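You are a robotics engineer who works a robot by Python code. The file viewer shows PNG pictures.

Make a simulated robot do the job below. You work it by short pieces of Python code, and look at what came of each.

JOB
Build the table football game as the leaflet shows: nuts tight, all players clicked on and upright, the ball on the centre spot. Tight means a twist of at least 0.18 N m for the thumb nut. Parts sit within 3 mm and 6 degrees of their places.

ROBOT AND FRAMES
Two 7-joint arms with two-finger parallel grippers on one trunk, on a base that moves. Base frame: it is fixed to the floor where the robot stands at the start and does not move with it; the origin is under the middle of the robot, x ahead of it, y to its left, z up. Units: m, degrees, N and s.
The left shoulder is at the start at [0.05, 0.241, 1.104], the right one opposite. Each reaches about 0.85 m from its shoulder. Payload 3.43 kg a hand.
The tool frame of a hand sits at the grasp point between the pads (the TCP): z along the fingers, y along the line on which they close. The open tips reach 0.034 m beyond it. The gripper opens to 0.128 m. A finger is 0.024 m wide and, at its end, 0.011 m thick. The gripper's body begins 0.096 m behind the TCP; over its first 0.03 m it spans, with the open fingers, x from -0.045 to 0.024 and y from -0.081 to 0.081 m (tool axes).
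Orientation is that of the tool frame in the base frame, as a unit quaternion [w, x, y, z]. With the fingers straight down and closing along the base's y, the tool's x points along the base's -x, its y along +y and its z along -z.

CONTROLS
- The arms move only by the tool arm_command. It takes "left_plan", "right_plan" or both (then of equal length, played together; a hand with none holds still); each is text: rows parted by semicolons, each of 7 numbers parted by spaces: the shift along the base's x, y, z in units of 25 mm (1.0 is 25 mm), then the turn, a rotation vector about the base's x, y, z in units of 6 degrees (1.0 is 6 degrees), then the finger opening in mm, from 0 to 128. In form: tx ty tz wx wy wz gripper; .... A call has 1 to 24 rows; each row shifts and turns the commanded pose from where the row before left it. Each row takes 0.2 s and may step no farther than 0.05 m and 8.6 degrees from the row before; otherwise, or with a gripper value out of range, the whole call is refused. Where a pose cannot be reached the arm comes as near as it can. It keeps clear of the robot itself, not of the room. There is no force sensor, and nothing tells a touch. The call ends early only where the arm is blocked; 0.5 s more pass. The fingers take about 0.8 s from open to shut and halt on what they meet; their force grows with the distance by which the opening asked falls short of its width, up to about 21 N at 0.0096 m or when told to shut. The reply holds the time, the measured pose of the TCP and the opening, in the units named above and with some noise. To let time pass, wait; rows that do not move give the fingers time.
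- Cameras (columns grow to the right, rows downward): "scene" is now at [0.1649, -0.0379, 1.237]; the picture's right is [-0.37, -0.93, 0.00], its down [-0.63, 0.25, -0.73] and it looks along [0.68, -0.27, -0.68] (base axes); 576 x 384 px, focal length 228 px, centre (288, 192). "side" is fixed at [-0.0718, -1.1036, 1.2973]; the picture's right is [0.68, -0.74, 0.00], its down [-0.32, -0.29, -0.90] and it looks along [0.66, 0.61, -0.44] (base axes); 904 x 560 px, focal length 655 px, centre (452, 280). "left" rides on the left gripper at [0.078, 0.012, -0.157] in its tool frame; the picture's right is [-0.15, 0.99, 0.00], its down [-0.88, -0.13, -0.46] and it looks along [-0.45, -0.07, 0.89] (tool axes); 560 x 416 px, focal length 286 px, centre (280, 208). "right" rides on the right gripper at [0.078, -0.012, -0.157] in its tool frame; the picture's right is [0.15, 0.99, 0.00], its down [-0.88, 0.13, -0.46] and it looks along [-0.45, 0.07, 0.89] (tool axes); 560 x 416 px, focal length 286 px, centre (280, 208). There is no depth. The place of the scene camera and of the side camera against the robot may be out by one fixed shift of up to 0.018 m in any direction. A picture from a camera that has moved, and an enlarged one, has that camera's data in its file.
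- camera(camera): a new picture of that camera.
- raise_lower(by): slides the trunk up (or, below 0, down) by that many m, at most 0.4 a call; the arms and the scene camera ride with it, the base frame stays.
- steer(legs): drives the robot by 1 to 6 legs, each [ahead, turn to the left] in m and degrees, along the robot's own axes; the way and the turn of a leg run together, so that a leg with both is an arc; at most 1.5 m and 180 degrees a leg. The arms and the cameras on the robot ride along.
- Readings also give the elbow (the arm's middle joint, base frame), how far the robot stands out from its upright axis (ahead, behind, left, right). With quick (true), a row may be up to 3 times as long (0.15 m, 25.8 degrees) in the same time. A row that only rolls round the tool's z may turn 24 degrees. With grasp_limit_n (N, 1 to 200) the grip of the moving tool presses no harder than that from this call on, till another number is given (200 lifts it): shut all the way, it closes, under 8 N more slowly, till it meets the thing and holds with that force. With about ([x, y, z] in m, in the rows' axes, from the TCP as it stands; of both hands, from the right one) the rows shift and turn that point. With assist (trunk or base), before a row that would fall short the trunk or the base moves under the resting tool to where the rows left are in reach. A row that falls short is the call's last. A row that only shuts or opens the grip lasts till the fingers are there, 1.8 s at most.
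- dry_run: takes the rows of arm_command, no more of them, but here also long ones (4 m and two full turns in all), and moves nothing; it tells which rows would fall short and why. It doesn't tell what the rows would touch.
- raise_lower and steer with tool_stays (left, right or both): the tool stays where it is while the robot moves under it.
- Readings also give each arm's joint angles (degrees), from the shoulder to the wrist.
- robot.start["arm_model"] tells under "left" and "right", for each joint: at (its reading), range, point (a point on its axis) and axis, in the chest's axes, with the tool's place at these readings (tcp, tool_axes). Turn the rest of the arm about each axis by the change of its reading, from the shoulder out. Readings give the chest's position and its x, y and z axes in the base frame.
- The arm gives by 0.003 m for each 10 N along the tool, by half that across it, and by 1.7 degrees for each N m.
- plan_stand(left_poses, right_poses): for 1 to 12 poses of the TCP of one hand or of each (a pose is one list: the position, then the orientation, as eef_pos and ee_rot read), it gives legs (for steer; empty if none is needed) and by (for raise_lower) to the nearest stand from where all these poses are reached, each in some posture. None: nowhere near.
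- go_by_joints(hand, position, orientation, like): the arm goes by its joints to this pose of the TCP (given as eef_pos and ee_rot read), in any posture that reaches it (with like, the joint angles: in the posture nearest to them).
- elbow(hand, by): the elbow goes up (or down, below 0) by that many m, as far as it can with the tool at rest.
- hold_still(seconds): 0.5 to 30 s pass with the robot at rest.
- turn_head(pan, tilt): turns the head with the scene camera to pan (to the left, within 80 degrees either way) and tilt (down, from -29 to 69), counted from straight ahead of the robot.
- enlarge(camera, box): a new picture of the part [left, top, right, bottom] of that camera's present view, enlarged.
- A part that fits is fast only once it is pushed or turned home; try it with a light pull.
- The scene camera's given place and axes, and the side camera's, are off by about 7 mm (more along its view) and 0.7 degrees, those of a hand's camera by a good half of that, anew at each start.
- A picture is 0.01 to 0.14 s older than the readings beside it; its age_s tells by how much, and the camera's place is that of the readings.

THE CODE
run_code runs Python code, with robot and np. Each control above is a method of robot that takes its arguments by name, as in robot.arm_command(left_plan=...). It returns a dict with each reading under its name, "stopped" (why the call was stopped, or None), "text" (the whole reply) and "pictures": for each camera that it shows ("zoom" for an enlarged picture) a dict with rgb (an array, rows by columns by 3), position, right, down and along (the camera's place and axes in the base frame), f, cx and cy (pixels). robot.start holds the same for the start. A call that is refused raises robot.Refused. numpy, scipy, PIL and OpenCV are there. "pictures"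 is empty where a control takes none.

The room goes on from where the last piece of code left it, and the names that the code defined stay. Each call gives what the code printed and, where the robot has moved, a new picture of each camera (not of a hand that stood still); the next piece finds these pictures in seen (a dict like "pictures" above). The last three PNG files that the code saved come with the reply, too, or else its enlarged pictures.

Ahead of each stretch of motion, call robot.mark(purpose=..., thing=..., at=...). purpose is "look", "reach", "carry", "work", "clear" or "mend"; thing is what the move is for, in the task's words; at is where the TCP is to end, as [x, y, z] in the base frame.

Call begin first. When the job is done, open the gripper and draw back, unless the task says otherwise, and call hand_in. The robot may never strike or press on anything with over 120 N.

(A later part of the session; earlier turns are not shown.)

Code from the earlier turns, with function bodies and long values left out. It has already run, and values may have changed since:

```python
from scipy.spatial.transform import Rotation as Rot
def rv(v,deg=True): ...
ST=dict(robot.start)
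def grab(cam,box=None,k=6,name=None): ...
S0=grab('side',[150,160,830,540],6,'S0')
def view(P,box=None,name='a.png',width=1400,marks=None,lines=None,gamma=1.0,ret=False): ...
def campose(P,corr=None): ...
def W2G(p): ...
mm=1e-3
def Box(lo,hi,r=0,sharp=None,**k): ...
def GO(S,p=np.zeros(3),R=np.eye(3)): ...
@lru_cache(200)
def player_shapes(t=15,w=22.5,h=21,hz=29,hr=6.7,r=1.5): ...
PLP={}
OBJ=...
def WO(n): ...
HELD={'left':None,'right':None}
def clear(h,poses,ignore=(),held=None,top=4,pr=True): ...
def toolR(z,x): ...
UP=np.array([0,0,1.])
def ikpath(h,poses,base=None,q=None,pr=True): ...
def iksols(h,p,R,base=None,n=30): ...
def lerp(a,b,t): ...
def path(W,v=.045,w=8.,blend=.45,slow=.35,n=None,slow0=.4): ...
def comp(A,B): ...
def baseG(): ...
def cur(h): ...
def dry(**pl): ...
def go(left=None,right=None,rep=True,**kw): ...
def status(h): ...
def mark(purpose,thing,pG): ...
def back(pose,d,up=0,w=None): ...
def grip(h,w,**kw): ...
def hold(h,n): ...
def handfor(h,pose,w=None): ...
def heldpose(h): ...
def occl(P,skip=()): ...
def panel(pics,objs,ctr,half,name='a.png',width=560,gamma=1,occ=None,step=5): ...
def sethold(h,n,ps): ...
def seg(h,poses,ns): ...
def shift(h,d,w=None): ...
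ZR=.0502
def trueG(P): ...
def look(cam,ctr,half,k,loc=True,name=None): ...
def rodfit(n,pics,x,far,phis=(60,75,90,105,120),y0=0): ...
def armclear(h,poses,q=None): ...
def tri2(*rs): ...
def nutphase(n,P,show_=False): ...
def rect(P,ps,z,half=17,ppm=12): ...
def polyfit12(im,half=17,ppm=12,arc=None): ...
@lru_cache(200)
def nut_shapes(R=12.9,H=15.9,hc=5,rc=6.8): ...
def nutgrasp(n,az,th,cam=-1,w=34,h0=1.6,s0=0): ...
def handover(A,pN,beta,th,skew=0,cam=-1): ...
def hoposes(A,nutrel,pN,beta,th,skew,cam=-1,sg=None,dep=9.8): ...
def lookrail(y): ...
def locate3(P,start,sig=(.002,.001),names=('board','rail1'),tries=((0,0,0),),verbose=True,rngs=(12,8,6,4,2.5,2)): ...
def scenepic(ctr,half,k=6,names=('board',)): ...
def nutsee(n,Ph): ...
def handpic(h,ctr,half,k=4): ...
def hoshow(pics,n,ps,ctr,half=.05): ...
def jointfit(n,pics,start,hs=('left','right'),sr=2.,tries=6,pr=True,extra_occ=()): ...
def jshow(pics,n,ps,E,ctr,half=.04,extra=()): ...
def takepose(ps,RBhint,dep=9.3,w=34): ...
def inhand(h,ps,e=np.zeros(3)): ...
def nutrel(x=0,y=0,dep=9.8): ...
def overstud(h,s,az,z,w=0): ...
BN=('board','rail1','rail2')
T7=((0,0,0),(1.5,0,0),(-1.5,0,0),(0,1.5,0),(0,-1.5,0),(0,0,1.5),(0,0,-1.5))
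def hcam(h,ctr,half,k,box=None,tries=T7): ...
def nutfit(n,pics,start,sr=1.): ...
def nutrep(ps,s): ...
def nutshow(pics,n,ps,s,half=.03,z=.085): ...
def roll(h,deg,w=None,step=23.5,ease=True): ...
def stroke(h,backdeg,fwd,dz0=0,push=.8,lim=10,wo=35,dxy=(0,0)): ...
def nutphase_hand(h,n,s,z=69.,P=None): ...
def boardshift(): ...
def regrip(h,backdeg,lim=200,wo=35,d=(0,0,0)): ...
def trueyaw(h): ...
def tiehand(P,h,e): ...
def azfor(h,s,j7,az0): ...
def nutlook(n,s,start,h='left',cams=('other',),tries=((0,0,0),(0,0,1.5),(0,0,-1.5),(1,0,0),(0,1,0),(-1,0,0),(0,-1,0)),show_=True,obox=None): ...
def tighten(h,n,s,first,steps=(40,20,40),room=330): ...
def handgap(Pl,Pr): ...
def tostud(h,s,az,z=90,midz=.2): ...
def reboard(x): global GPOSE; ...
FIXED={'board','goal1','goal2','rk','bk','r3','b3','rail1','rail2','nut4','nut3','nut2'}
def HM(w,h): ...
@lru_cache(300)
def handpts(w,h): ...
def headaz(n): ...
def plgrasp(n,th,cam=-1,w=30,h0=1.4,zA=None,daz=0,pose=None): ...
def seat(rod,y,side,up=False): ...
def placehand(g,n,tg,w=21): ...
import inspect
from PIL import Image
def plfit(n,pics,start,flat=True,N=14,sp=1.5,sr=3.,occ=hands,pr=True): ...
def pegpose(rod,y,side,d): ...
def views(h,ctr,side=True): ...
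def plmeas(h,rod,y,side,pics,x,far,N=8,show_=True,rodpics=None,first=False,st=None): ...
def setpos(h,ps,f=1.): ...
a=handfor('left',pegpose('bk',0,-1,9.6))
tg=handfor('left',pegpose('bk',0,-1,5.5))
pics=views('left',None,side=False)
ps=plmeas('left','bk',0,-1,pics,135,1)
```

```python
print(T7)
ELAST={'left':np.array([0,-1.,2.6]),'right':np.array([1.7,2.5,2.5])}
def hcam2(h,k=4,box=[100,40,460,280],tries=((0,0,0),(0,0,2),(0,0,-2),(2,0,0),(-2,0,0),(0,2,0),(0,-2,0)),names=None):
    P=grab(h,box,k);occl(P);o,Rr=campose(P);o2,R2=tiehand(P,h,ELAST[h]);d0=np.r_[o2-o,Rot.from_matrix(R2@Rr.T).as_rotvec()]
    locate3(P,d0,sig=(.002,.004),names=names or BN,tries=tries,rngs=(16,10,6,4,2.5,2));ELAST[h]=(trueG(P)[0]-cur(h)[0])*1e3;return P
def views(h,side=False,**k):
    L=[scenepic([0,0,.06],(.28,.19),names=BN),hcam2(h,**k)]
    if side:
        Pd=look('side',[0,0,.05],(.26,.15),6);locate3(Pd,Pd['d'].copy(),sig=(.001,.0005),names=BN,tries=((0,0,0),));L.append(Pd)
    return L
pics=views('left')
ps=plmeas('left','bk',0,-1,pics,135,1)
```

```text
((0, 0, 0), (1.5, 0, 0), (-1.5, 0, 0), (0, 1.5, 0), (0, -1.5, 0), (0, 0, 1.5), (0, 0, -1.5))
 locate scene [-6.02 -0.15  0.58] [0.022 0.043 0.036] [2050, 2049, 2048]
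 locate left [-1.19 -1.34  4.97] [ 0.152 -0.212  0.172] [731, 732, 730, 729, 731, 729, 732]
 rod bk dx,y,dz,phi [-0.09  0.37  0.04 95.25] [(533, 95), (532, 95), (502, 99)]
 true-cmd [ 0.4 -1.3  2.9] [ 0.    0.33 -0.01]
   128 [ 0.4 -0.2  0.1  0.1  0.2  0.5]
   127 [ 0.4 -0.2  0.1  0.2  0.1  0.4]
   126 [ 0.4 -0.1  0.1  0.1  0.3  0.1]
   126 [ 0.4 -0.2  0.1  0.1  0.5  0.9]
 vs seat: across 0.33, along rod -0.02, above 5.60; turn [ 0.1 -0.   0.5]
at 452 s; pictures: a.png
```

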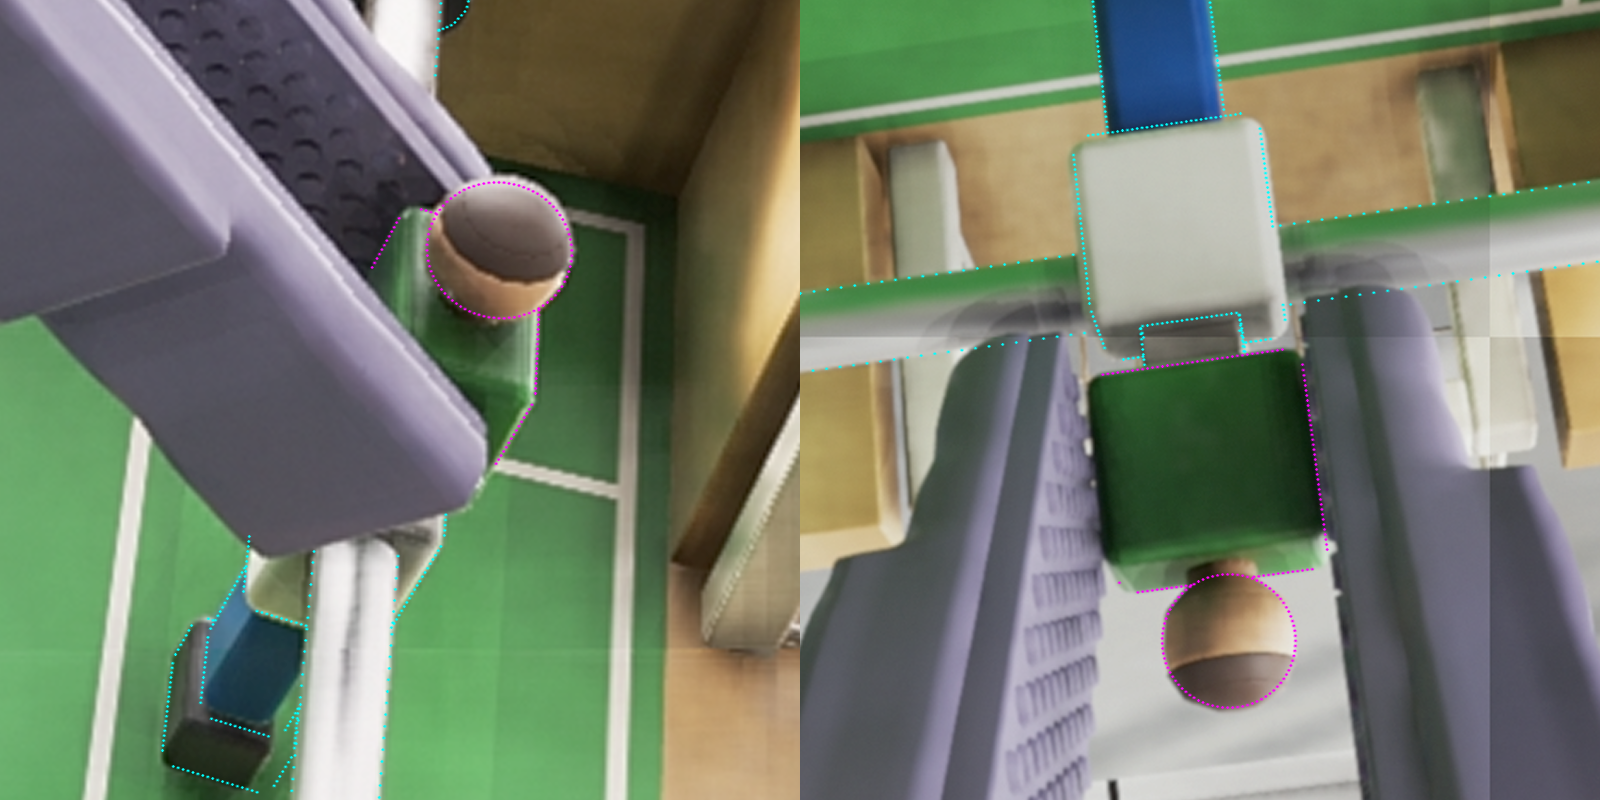

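```python
setpos('left',ps,.5)
def pushpose(h,rod,y,side,over):
    p,R,w=handfor(h,pegpose(rod,y,side,-over));z=R[:,2];u=-seat(rod,y,side)[1][:,2];df=.15*u+.15*z*(z@u);lat=(df-u*(df@u))/(df@u)
    return (p+lat*over*mm,R,w)
tg=pushpose('left','bk',0,-1,2.);a=handfor('left',pegpose('bk',0,-1,0))
mark('work','click the green keeper on',tg[0])
go(left=seg('left',[a,tg],[3,2]))
pics=views('left')
ps=plmeas('left','bk',0,-1,pics,135,1,st=pegpose('bk',0,-1,.5))
```

```text
left t=453.1 G [109.3   1.9  86.3] err [-0.1  1.4  3.5] [ 0.05 -0.17 -0.23] grip 21.7 q [61.5, 28.1, -59.5, 90.9, -89.5, 69.8, 141.7] z 1.110
 locate scene [-5.88 -0.19  0.52] [0.022 0.055 0.034] [2036, 2035, 2034]
 locate left [-3.21 -1.69  3.66] [ 0.11  -0.119  0.09 ] [708, 711, 707, 707, 707, 708, 711]
 rod bk dx,y,dz,phi [-0.26  0.94 -0.02 92.76] [(482, 93), (478, 93), (467, 96)]
 true-cmd [-0.6 -0.9  5.7] [ 0.15  0.06 -0.02]
   123 [-0.4  0.3  0.5  0.2  0.2  0.5]
   123 [-0.4  0.4  0.5  0.2  0.3  0.1]
   122 [-0.4  0.4  0.5  0.2  0.6  0.1]
   122 [-0.4  0.3  0.5  0.3  0.1  0.3]
 vs seat: across -0.09, along rod -0.20, above 1.07; turn [0.2 2.7 0.5]
at 453 s; pictures: scene, left, side, a.png
```

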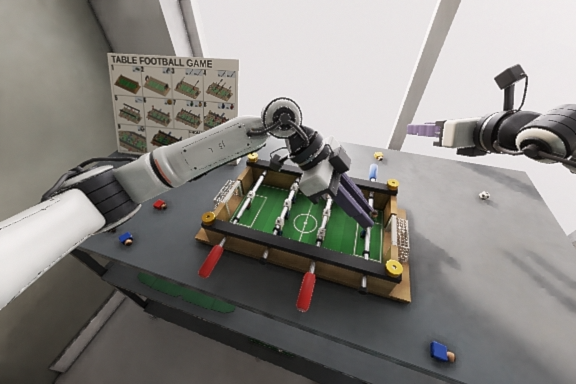

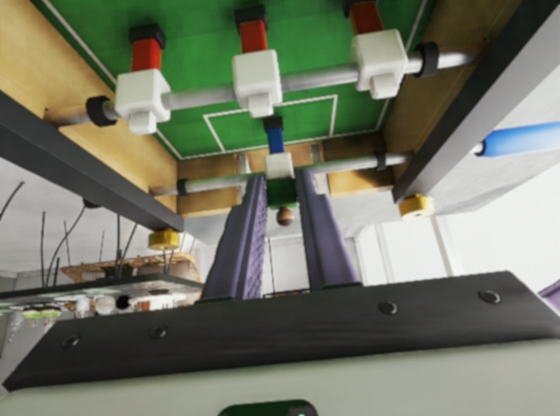

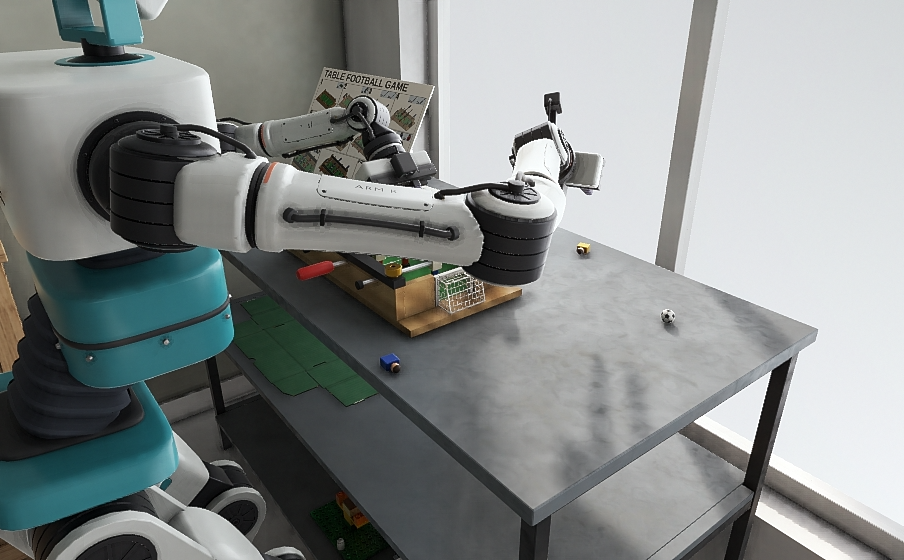

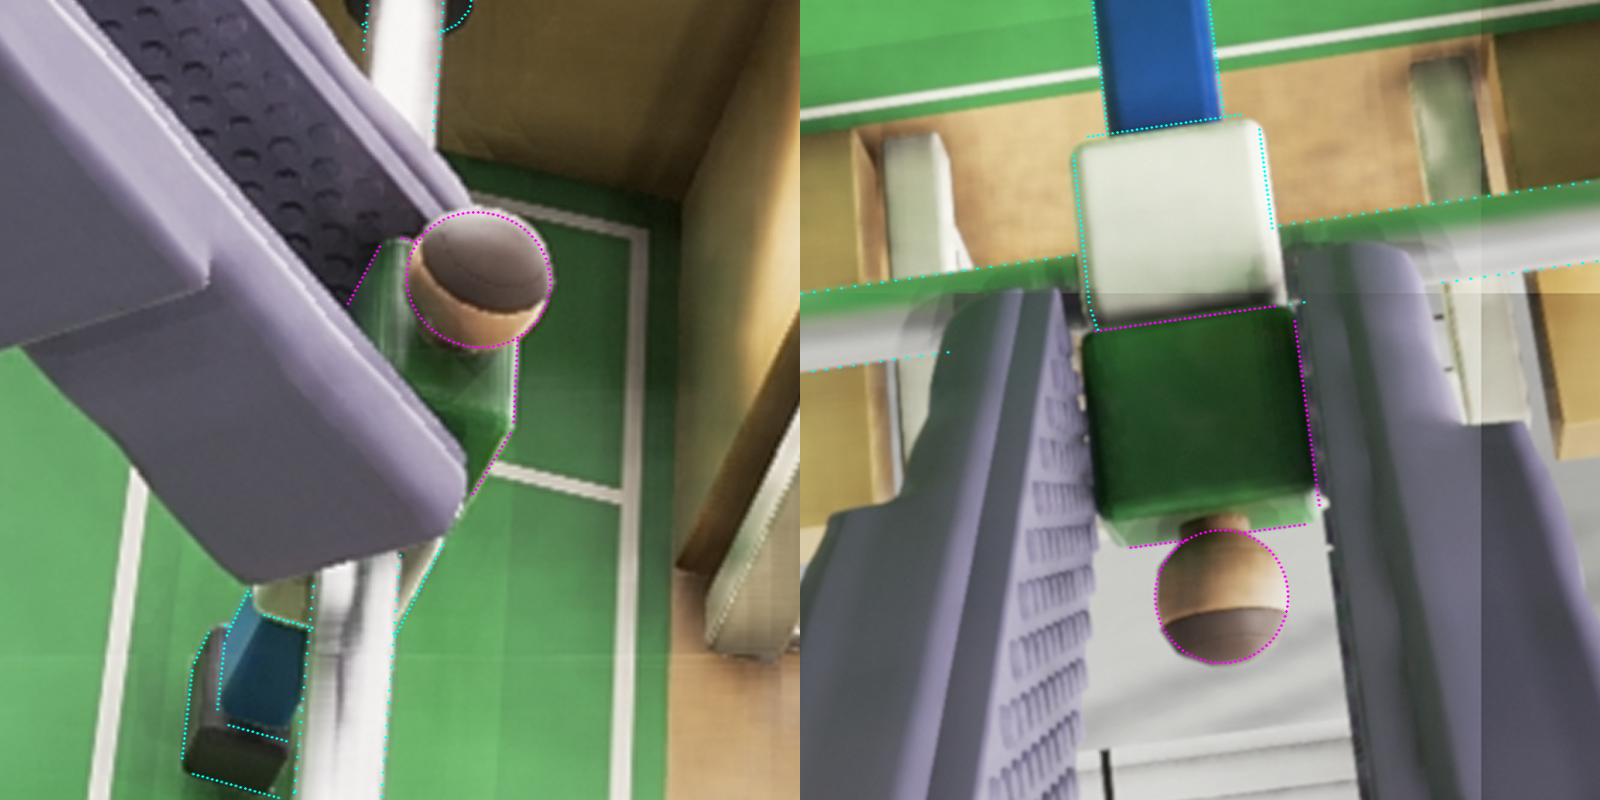

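```python
pics0=pics
tg=shift('left',[1.4,-.3,-2.5])
mark('work','click the green keeper on',tg[0])
go(left=seg('left',[tg],[2]))
pics=views('left')
ps=plmeas('left','bk',0,-1,pics,135,1,st=pegpose('bk',0,-1,.5))
```

```text
left t=453.5 G [109.5   1.9  86.2] err [-1.3  1.7  5.9] [ 0.1  -0.27 -0.13] grip 21.7 q [61.5, 28.1, -59.5, 91.1, -89.7, 69.7, 141.8] z 1.110
 locate scene [-6.04 -0.21  0.57] [0.026 0.048 0.037] [2025, 2022, 2021]
 locate left [-1.2   0.18  4.05] [ 0.279 -0.059  0.019] [713, 712, 713, 712, 713, 712, 714]
 rod bk dx,y,dz,phi [ 0.14  1.08 -0.07 92.77] [(496, 93), (495, 93), (492, 93)]
 true-cmd [-1.7 -0.4  8.2] [ 0.14  0.06 -0.05]
   120 [ 1.  -0.1  0.5  0.2  2.   0.2]
   119 [ 1.1 -0.1  0.4  0.2  1.5  0.7]
   119 [ 1.1 -0.1  0.4  0.1  1.6  1.3]
   119 [ 1.1 -0.1  0.4  0.2  1.6  0.2]
 vs seat: across 0.17, along rod -0.17, above 1.04; turn [0.2 1.9 0.2]
at 454 s; pictures: scene, side, a.png
```

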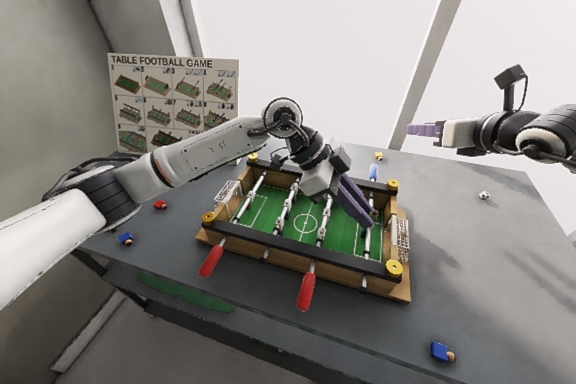

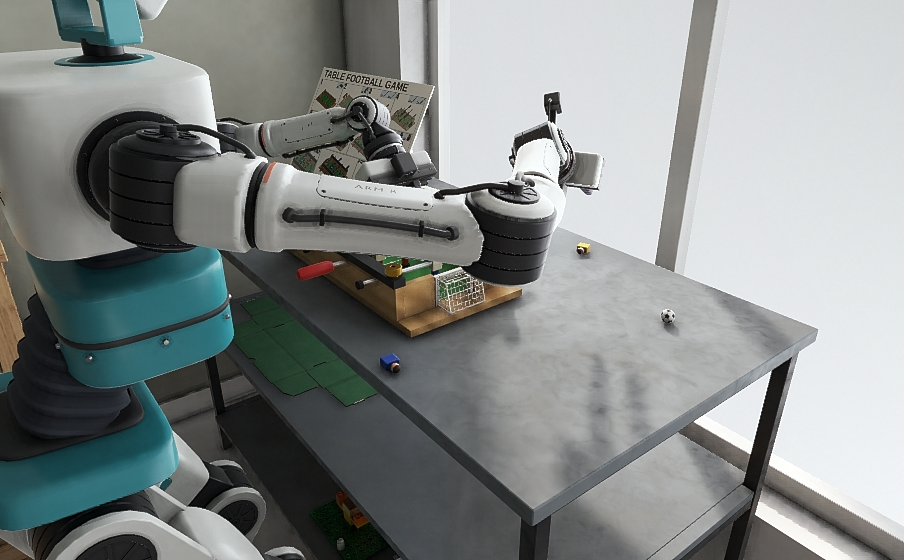

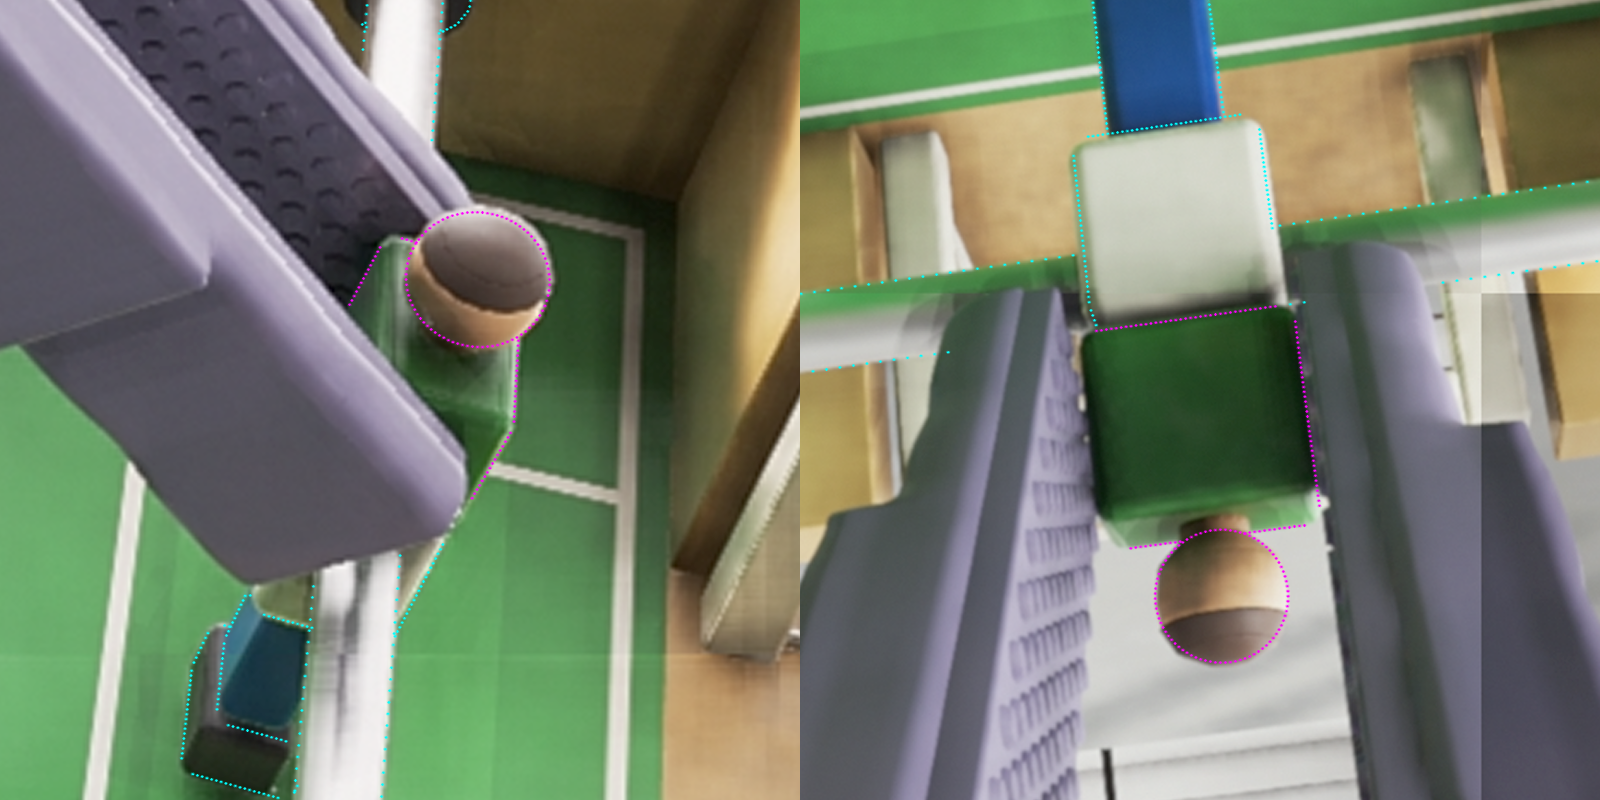

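```python
def aboutrod(pose,rod,deg):
    """turn a hand pose about the rod's axis; + leans the peg toward +X"""
    c=OBJ[rod][1];R=rv([0,deg,0]);return (c+R@(pose[0]-c),R@pose[1],pose[2])
n0=shift('left',[-2.1,.3,5.3]);n1=aboutrod(n0,'bk',-3.3);pl=(n1[0]+np.array([.3,0,3.2])*mm,n1[1],0)
mark('work','light pull on the green keeper',pl[0])
go(left=seg('left',[n0,pl],[2,2]))
ELAST['left']=np.array([0,-1.,0.])
pics=views('left')
ps=plmeas('left','bk',0,-1,pics,135,1,st=pegpose('bk',0,-1,1.5))
```

```text
left t=454.6 G [105.6  -0.2  87.1] err [-1.4 -0.7 -0.1] [ 0.07  0.32 -0.07] grip 21.7 q [59.6, 29.4, -58.2, 91.7, -88.1, 68.1, 139.9] z 1.110
 locate scene [-6.17 -0.19  0.53] [0.021 0.036 0.033] [1994, 1992, 1995]
 locate left [-0.46 -1.54  2.98] [ 0.647 -0.165  0.066] [666, 673, 654, 662, 669, 662, 670]
 rod bk dx,y,dz,phi [-0.38  0.47  0.17 90.83] [(546, 91), (545, 91), (524, 93)]
 true-cmd [-0.2 -1.3  0.4] [0.05 1.   0.07]
   150 [-1.  -0.8 -0.1 -0.4  0.6 -0.5]
   149 [-0.9 -0.8 -0.1 -0.3  0.5 -0. ]
   149 [-1.  -0.8 -0.  -0.1  0.9  0.7]
   149 [-0.9 -0.8 -0.1 -0.1  0.7  1.1]
 vs seat: across -0.35, along rod -0.33, above 1.19; turn [-0.4  2.6 -0.5]
at 455 s; pictures: scene, side, a.png
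```

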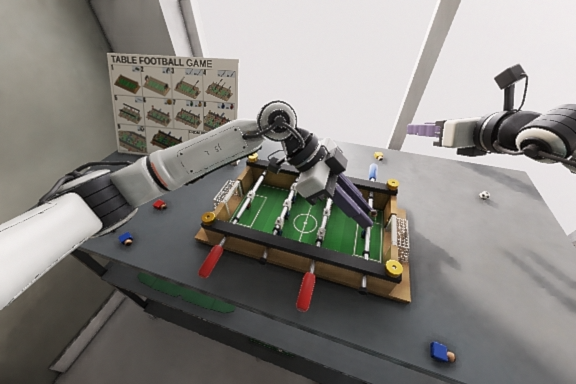

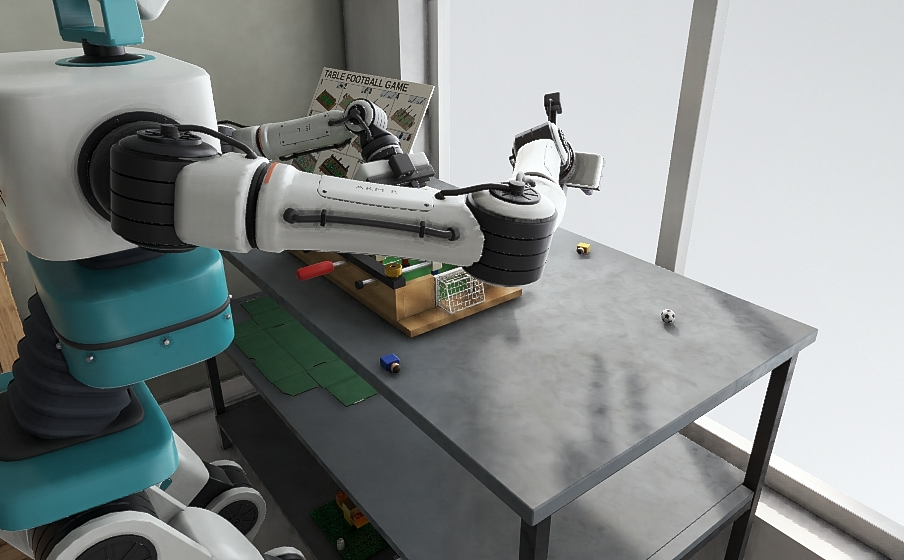

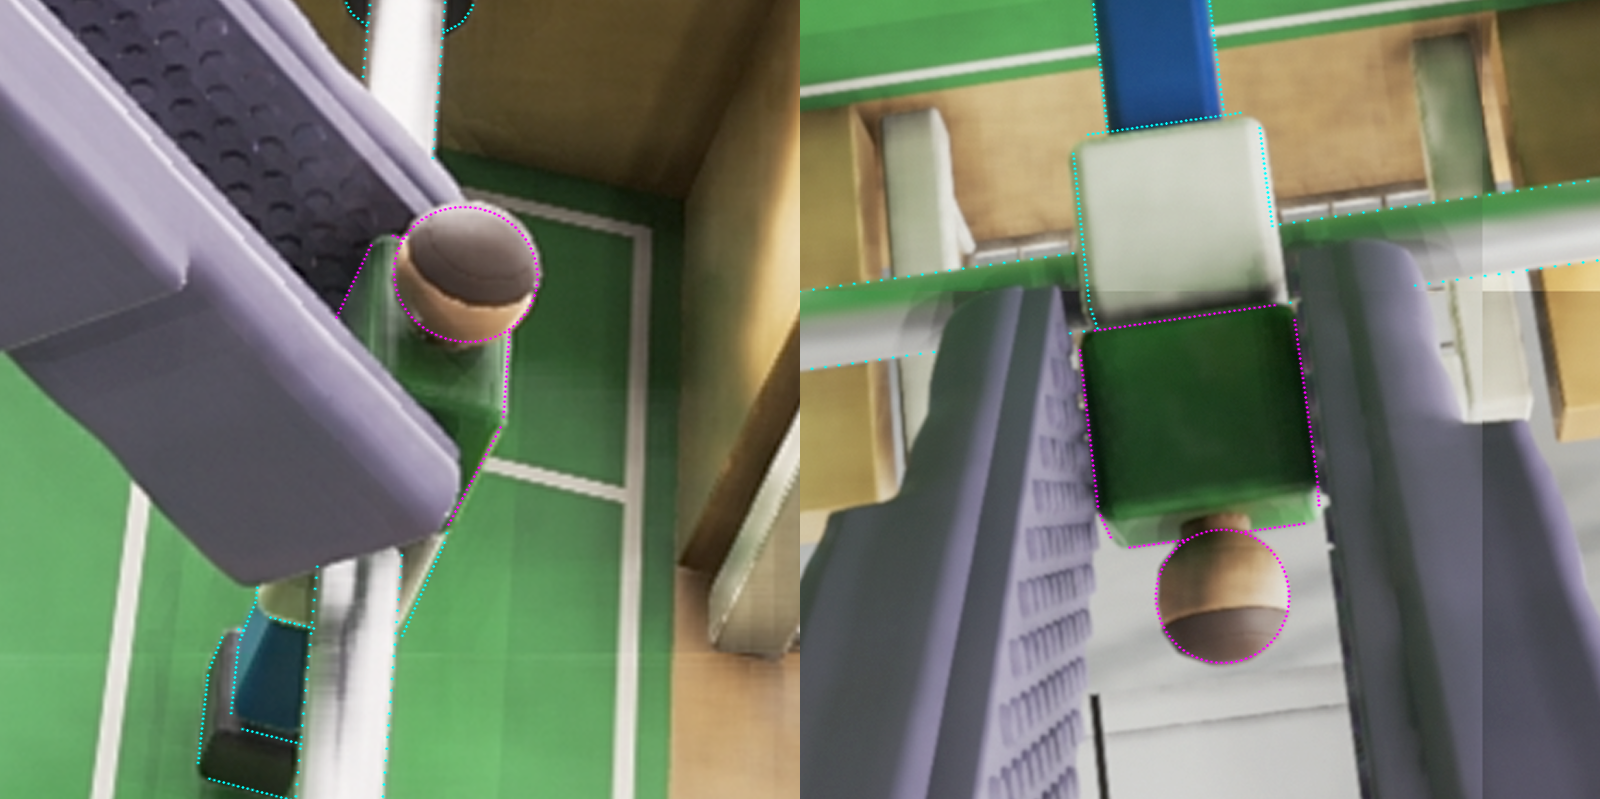

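```python
pl=shift('left',[-.5,0,1.6])
mark('work','light pull on the green keeper',pl[0])
go(left=[pl])
pics=views('left')
ps=plmeas('left','bk',0,-1,pics,135,1,st=pegpose('bk',0,-1,1.5))
```

```text
left t=454.9 G [105.6  -0.2  87.1] err [-0.9 -0.7 -1.7] [-0.01  0.39 -0.11] grip 21.7 q [59.6, 29.4, -58.2, 91.7, -88.1, 68.1, 139.9] z 1.110
 locate scene [-6.08  0.    0.6 ] [0.016 0.041 0.036] [1983, 1984, 1983]
 locate left [-0.26 -0.68  1.62] [ 0.107 -0.066  0.046] [726, 358, 723, 724, 726, 725, 727]
 rod bk dx,y,dz,phi [-0.52  0.53  0.69 90.3 ] [(543, 90), (542, 90), (540, 90)]
 true-cmd [-0.1 -1.2 -0.8] [0.03 0.53 0.03]
   149 [ 0.1 -0.2  0.2 -0.1  1.2  1.1]
   147 [-0.1 -0.2  0.2 -0.2  1.5 -0. ]
   147 [ 0.1 -0.2  0.2 -0.1  1.   1. ]
   145 [ 0.1 -0.2  0.2 -0.   0.9  0.9]
 vs seat: across 0.00, along rod -0.25, above 1.15; turn [-0.1  1.7  1.1]
at 455 s; pictures: scene, side, a.png
```

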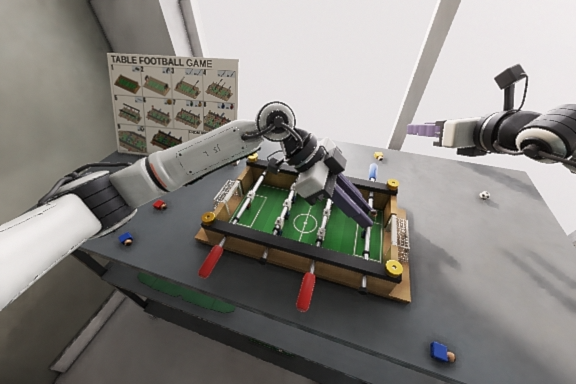

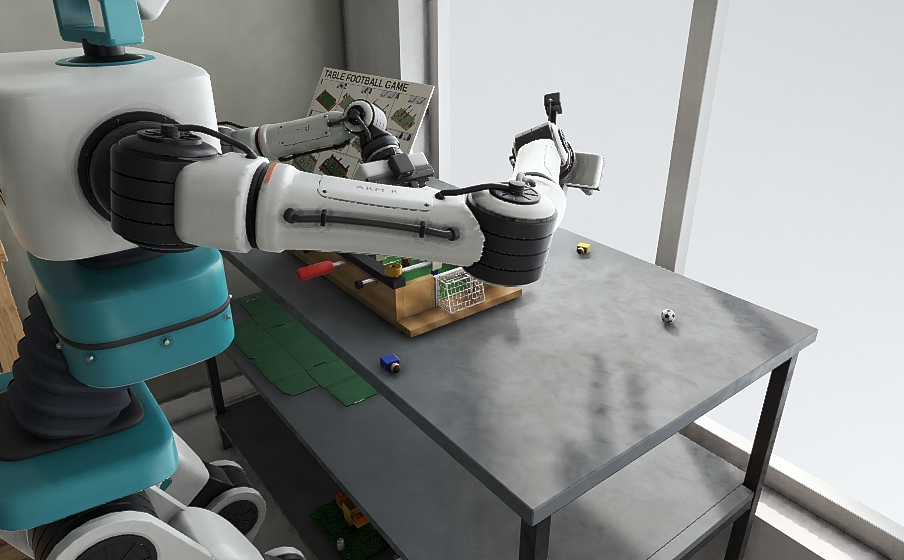

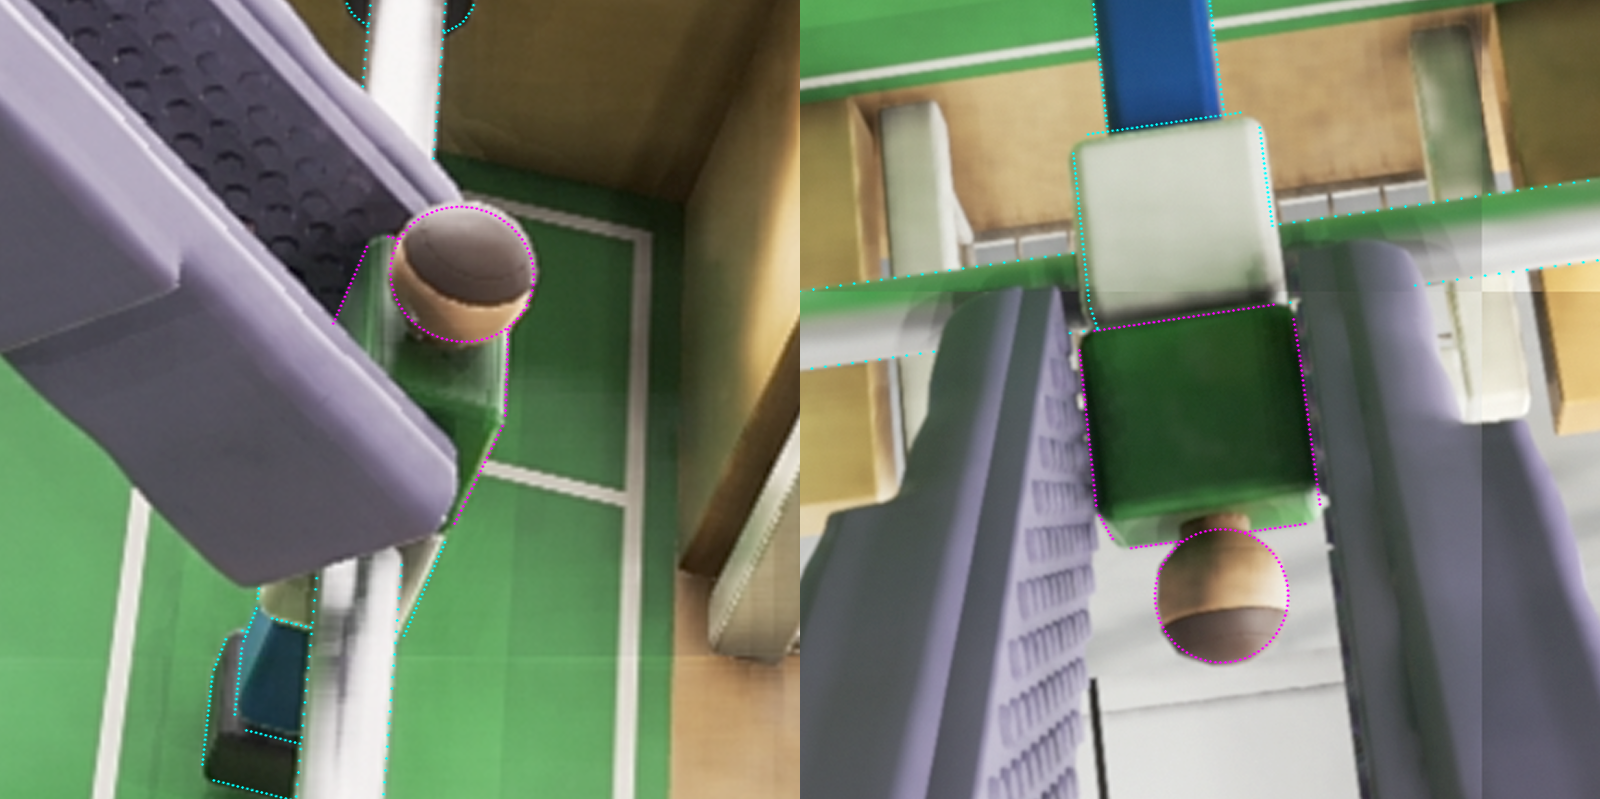

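```python
def seat(rod,y,side,up=False):
    p,R=OBJ[rod][1:];z=UP if up else R[:,2];Rp=toolR(z,[side,0,0]);return (np.array([p[0],p[1]+y*mm,p[2]])+z*.0065,Rp)
bx=baseG()
def good(h,g,z): return [s for s in iksols(h,g[0],g[1],(bx[0],bx[1],bx[2],z),n=24) if s[4]<-60 and 0<s[1]<105 and s[2]<0][:2]
for n in('redB','redC','blueA','blueB'):
    for th in(35,42,50):
        g=plgrasp(n,th,w=32,h0=2);print(n,th,end='');clear('left',[g],ignore=(n,'table'),top=2)
        for z in(1.11,1.035): print('     ',z,good('left',g,z))
Image.new('RGB',(8,8)).save('t.png')
```

```text
redB 35 clear left []
      1.11 []
      1.035 [array([ 102.,   65., -109.,  109., -116.,  102.,  126.])]
redB 42 clear left ['body-nut4 40@0', 'body-goal1 41@0']
      1.11 [array([  74.,   61.,  -92.,  107., -134.,  105.,  130.])]
      1.035 [array([ 108.,   60., -121.,  111., -118.,  102.,  133.])]
redB 50 clear left ['body-rail2 26@0', 'body-nut4 26@0']
      1.11 [array([  74.,   57.,  -97.,  106., -139.,  109.,  134.])]
      1.035 []
redC 35 clear left ['fing-blueA 46@0', 'fing-redB 49@0']
      1.11 [array([  24.,   68.,  -27.,  101., -145.,   92.,   89.])]
      1.035 [array([  29.,   69.,  -20.,  104., -142.,  102.,   83.])]
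redC 42 clear left ['fing-redB 40@0', 'fing-blueA 45@0']
      1.11 [array([  18.,   64.,  -23.,  104., -156.,   94.,   90.])]
      1.035 [array([  21.,   61.,  -11.,  108., -157.,  106.,   78.])]
redC 50 clear left ['fing-redB 34@0', 'fing-blueA 44@0']
      1.11 [array([  26.,   69.,  -40.,  106., -161.,   93.,  101.])]
      1.035 []
blueA 35 clear left ['fing-blueB 20@0', 'held-blueB 35@0']
      1.11 []
      1.035 []
blueA 42 clear left ['fing-blueB 19@0', 'held-blueB 37@0']
      1.11 []
      1.035 []
blueA 50 clear left ['fing-blueB 15@0', 'held-blueB 39@0']
      1.11 [array([  -2.,   76.,  -23.,  128., -161.,  103.,  116.])]
      1.035 []
blueB 35 clear left ['fing-blueA 27@0', 'held-blueA 36@0']
      1.11 []
      1.035 []
blueB 42 clear left ['fing-blueA 27@0', 'held-blueA 34@0']
      1.11 [array([  -1.,   85.,  -28.,  140., -153.,   96.,  119.])]
      1.035 []
blueB 50 clear left ['fing-blueA 26@0', 'held-blueA 31@0']
      1.11 [array([  74.,   82., -112.,  140., -161.,  101.,  131.])]
      1.035 []
at 455 s; pictures: t.png
```

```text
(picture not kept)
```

```python
def release(h,rod,y,side,d,w=31):
    n=HELD[h][0];a=shift(h,d)
    go(**{h:[a,(a[0],a[1],w)]},rep=False);HELD[h]=None;OBJ[rod][1][2]=ZR;OBJ[n][1:]=seat(rod,y,side);FIXED.add(n);ON[n]=(rod,y,side);status(h)
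ON={}
mark('clear','green keeper',cur('left')[0])
release('left','bk',0,-1,[.9,0,-2.6])
cl=cur('left');g=plgrasp('redB',42,w=32,h0=2.);hov=back(g,.022,.018)
u=back(cl,.035,.055);m=lerp(u,hov,.5);m=(m[0]*[1,1,0]+[0,0,.185],m[1],32)
PL=path([cl,u,m,back(g,.05,.075),hov])
Q,E=ikpath('left',PL);print(len(PL),np.degrees(Q[::3]).round(0));clear('left',PL);armclear('left',PL);dry(left=PL+[g])
Image.new('RGB',(8,8)).save('t.png')
```

```text
left t=456.6 G [106.6  -0.1  84.8] err [-0.8 -0.5 -1.4] [-0.01  0.39 -0.11] grip 30.6 q [59.5, 29.2, -58.3, 91.6, -88.2, 68.0, 139.9] z 1.110
 ik left maxerr 0.0@15 end [  92.   60. -108.  110. -125.  104.  135.] min j4 93 j7 133..144 j6 69..112
16 [[  63.   31.  -58.   93.  -85.   69.  141.]
 [  79.   40.  -63.   96.  -79.   84.  144.]
 [  92.   47.  -75.   99.  -82.   99.  141.]
 [ 100.   52.  -89.  105.  -93.  108.  137.]
 [ 101.   58. -104.  112. -114.  112.  133.]
 [  92.   60. -108.  110. -125.  104.  135.]]
 clear left ['fing-green 8@0', 'fing-bk 16@0', 'fing-redB 22@15', 'fing-table 36@15']
 arm clear (np.float64(0.04257100008142296), 'rail2', 0)
 dry: every row is in reach
at 457 s; pictures: scene, left, side, t.png
```

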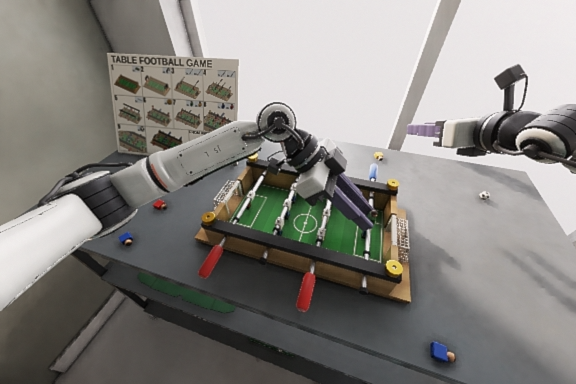

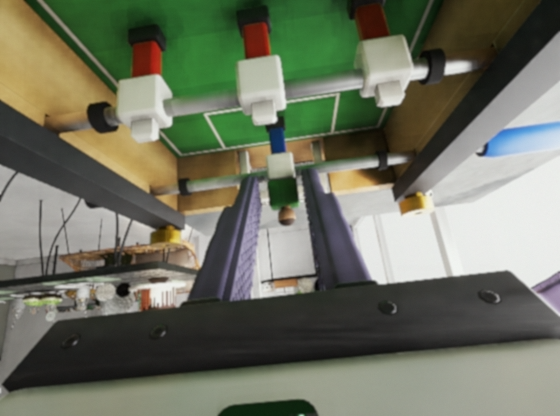

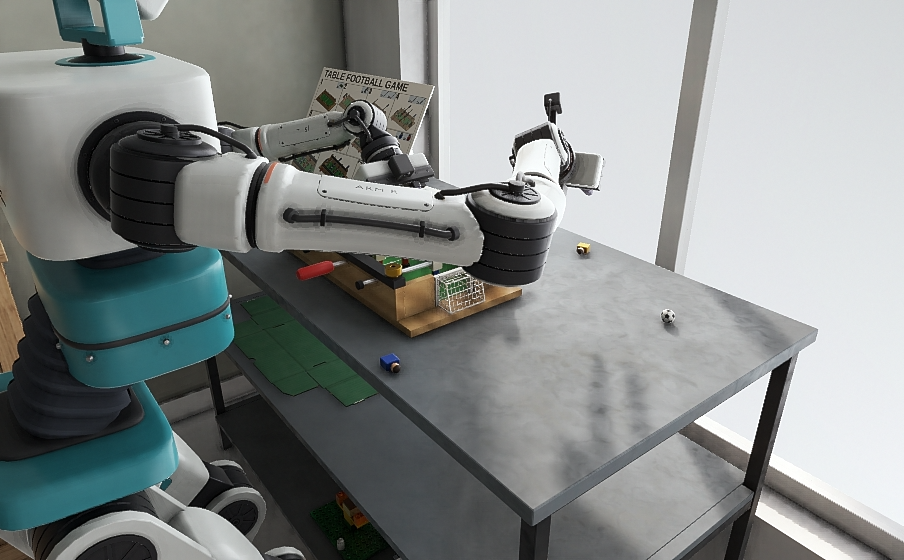

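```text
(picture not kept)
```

```python
def pickmeas(h,n,N=10,k=5,upd_=True):
    Ph=handpic(h,OBJ[n][1]+OBJ[n][2][:,2]*.015,.04,k)
    ps=plfit(n,[Ph],OBJ[n][1:],N=N,sp=2.)
    print(' ',n,(ps[0]*1e3).round(1),'was',(OBJ[n][1]*1e3).round(1),'az %.1f was %.1f'%(np.degrees(np.arctan2(ps[1][1,2],ps[1][0,2])),headaz(n)))
    panel([Ph],[GO(OBJ[n][0],*ps)],ps[0]+ps[1][:,2]*.015,.035,width=600,gamma=.8)
    if upd_: OBJ[n][1:]=[ps[0]*[1,1,0]+[0,0,-.009],ps[1]]
    return ps
mark('reach','red player',hov[0])
go(left=PL)
ps=pickmeas('left','redB')
```

```text
left t=460.5 G [-350.5  -55.3   54.3] err [-2.2 -0.4  0.7] [ 0.2   0.24 -0.14] grip 31.2 q [104.4, 57.3, -122.7, 110.3, -118.9, 99.0, 137.8] z 1.103
   93 [ 1.2  0.6  0.  -0.  -0.   0.9]
   91 [ 1.3  1.1  0.2  0.  -0.  -0.2]
   88 [ 1.3  1.3  0.2  0.  -0.  -1.1]
   85 [ 1.3  1.1  0.2  0.  -0.  -0.3]
  redB [-389.9  -49.6   -9.1] was [-391.1  -50.1   -9.1] az -5.7 was -6.5
at 461 s; pictures: scene, left, side, a.png
```

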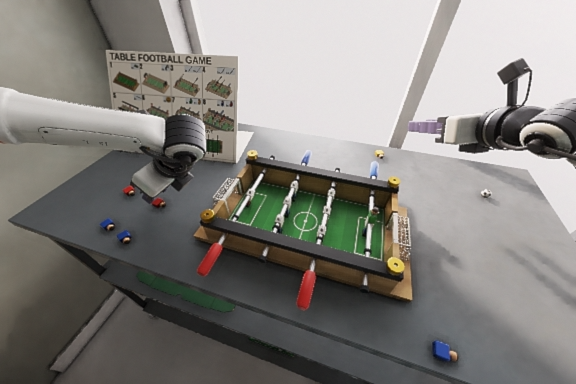

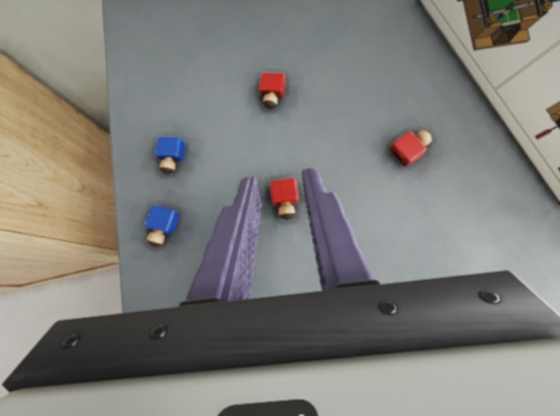

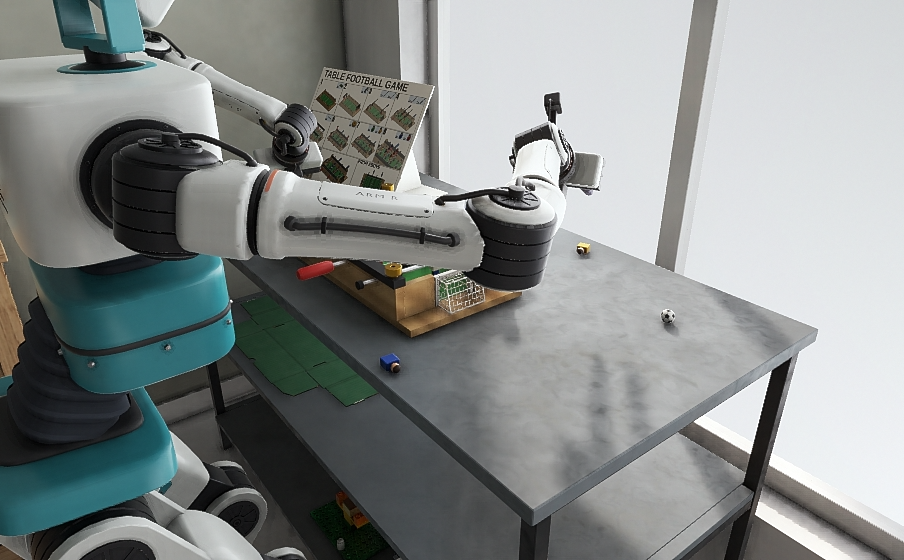

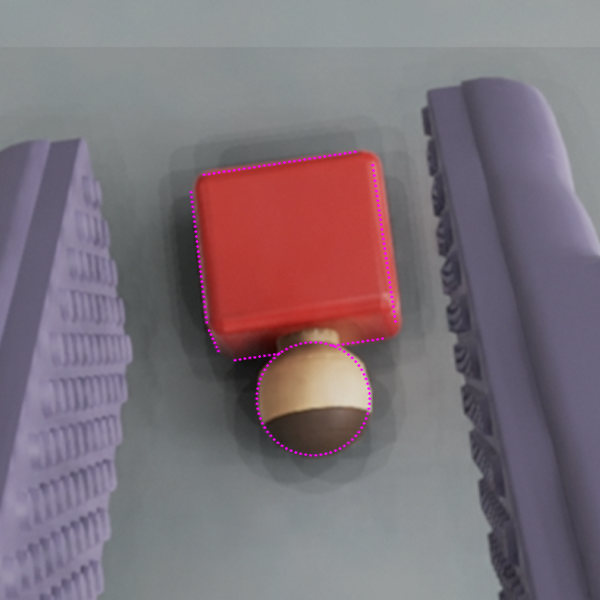

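```python
def pick(h,n,th,h0=2.,daz=0,zA=None,w=29):
    g=plgrasp(n,th,w=w,h0=h0,daz=daz,zA=zA)
    go(**{h:path([cur(h),back(g,.006,.01),g],n=5)},rep=False)
    return g
def closeon(h,n):
    grip(h,0,grasp_limit_n=5,rep=False);grip(h,0,grasp_limit_n=200);ps=pickmeas(h,n,N=6);hold(h,n);print(' in hand',(HELD[h][1]*1e3).round(1))
mark('reach','red player',plgrasp('redB',42)[0])
pick('left','redB',42);closeon('left','redB')
S=OBJ['redB'][0];print([(type(c).__name__,{k:(np.round(v,4) if k in('c','rad','r') else '') for k,v in vars(c).items()}) for c in S])
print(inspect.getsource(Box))
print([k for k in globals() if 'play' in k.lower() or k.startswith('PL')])
```

```text
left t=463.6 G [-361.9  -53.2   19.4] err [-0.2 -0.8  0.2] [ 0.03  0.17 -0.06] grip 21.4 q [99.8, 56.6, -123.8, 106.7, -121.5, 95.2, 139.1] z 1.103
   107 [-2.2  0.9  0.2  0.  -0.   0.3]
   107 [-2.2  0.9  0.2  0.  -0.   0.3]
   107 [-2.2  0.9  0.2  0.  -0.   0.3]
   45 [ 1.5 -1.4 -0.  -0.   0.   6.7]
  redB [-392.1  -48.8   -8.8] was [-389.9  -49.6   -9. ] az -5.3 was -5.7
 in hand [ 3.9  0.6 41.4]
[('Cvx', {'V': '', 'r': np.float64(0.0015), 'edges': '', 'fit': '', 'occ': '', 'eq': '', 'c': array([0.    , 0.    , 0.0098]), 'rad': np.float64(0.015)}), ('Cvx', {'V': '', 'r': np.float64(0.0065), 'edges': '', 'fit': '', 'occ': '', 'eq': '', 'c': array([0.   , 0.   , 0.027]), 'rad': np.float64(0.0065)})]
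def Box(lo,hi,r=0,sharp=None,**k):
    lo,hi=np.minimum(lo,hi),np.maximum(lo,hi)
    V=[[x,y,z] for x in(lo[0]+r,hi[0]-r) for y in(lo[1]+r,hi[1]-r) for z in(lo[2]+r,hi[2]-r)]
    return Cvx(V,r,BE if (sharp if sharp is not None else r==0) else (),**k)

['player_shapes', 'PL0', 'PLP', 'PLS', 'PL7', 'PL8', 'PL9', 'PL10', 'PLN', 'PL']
at 464 s; pictures: scene, left, side, a.png
```

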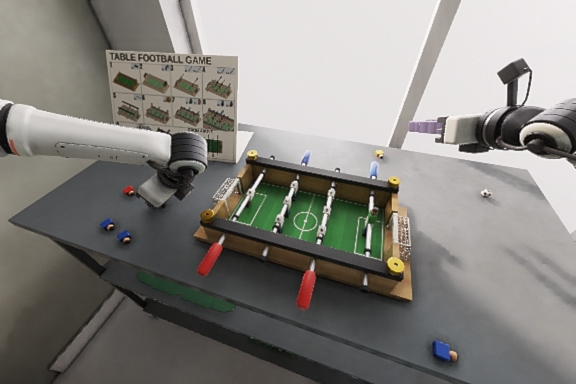

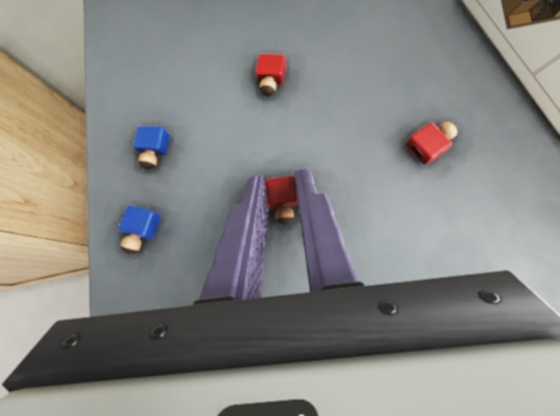

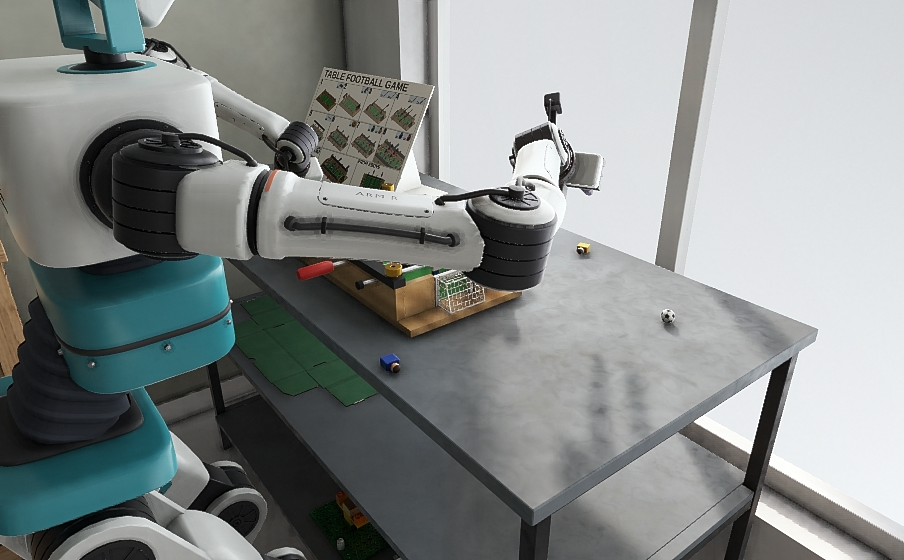

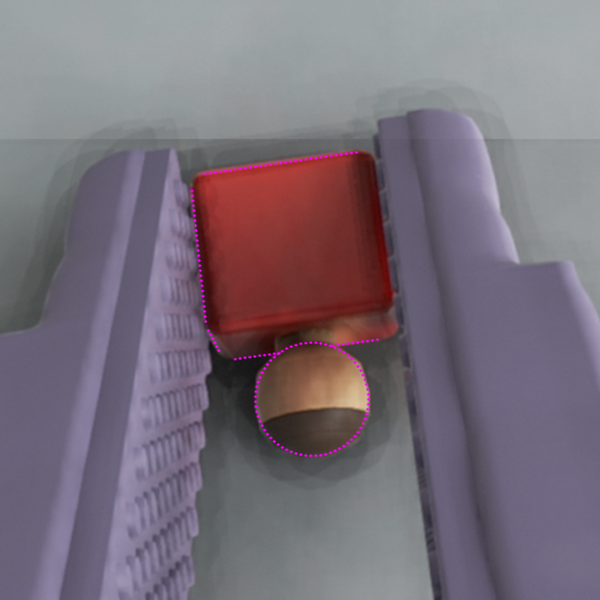

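```python
cl=cur('left');hv=handfor('left',pegpose('r3',0,-1,60))
up=(cl[0]+np.array([0,0,.09]),cl[1],0);wait=(np.array([-.33,-.03,.19]),lerp(cl,hv,.45)[1],0)
PL=path([cl,up,wait]);ikpath('left',PL);clear('left',PL)
mark('carry','red player',wait[0]);go(left=PL)
print(W2G(ST['left_elbow'])*1e3,W2G(ST['right_elbow'])*1e3)
P=grab('side',[0,200,420,560],3);P['d']=S0['d'].copy();view(P,name='b.png',width=1200,gamma=.7)
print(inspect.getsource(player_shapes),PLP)
```

```text
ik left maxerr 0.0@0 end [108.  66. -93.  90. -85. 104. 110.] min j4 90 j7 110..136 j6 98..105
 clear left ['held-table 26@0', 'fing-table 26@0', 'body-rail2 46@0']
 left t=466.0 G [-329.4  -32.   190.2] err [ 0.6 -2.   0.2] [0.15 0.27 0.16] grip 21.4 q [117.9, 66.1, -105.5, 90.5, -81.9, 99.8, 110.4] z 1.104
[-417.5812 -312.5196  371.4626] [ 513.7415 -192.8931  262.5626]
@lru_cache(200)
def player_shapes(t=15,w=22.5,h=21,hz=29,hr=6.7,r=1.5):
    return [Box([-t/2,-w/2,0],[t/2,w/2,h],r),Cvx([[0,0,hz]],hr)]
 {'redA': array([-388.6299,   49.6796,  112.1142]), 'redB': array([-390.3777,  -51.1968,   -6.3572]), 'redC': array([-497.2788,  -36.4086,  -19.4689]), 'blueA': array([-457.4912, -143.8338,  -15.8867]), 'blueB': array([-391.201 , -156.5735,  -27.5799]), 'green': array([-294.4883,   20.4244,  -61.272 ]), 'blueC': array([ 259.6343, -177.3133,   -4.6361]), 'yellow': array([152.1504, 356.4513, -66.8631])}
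at 466 s; pictures: scene, left, side, b.png
```

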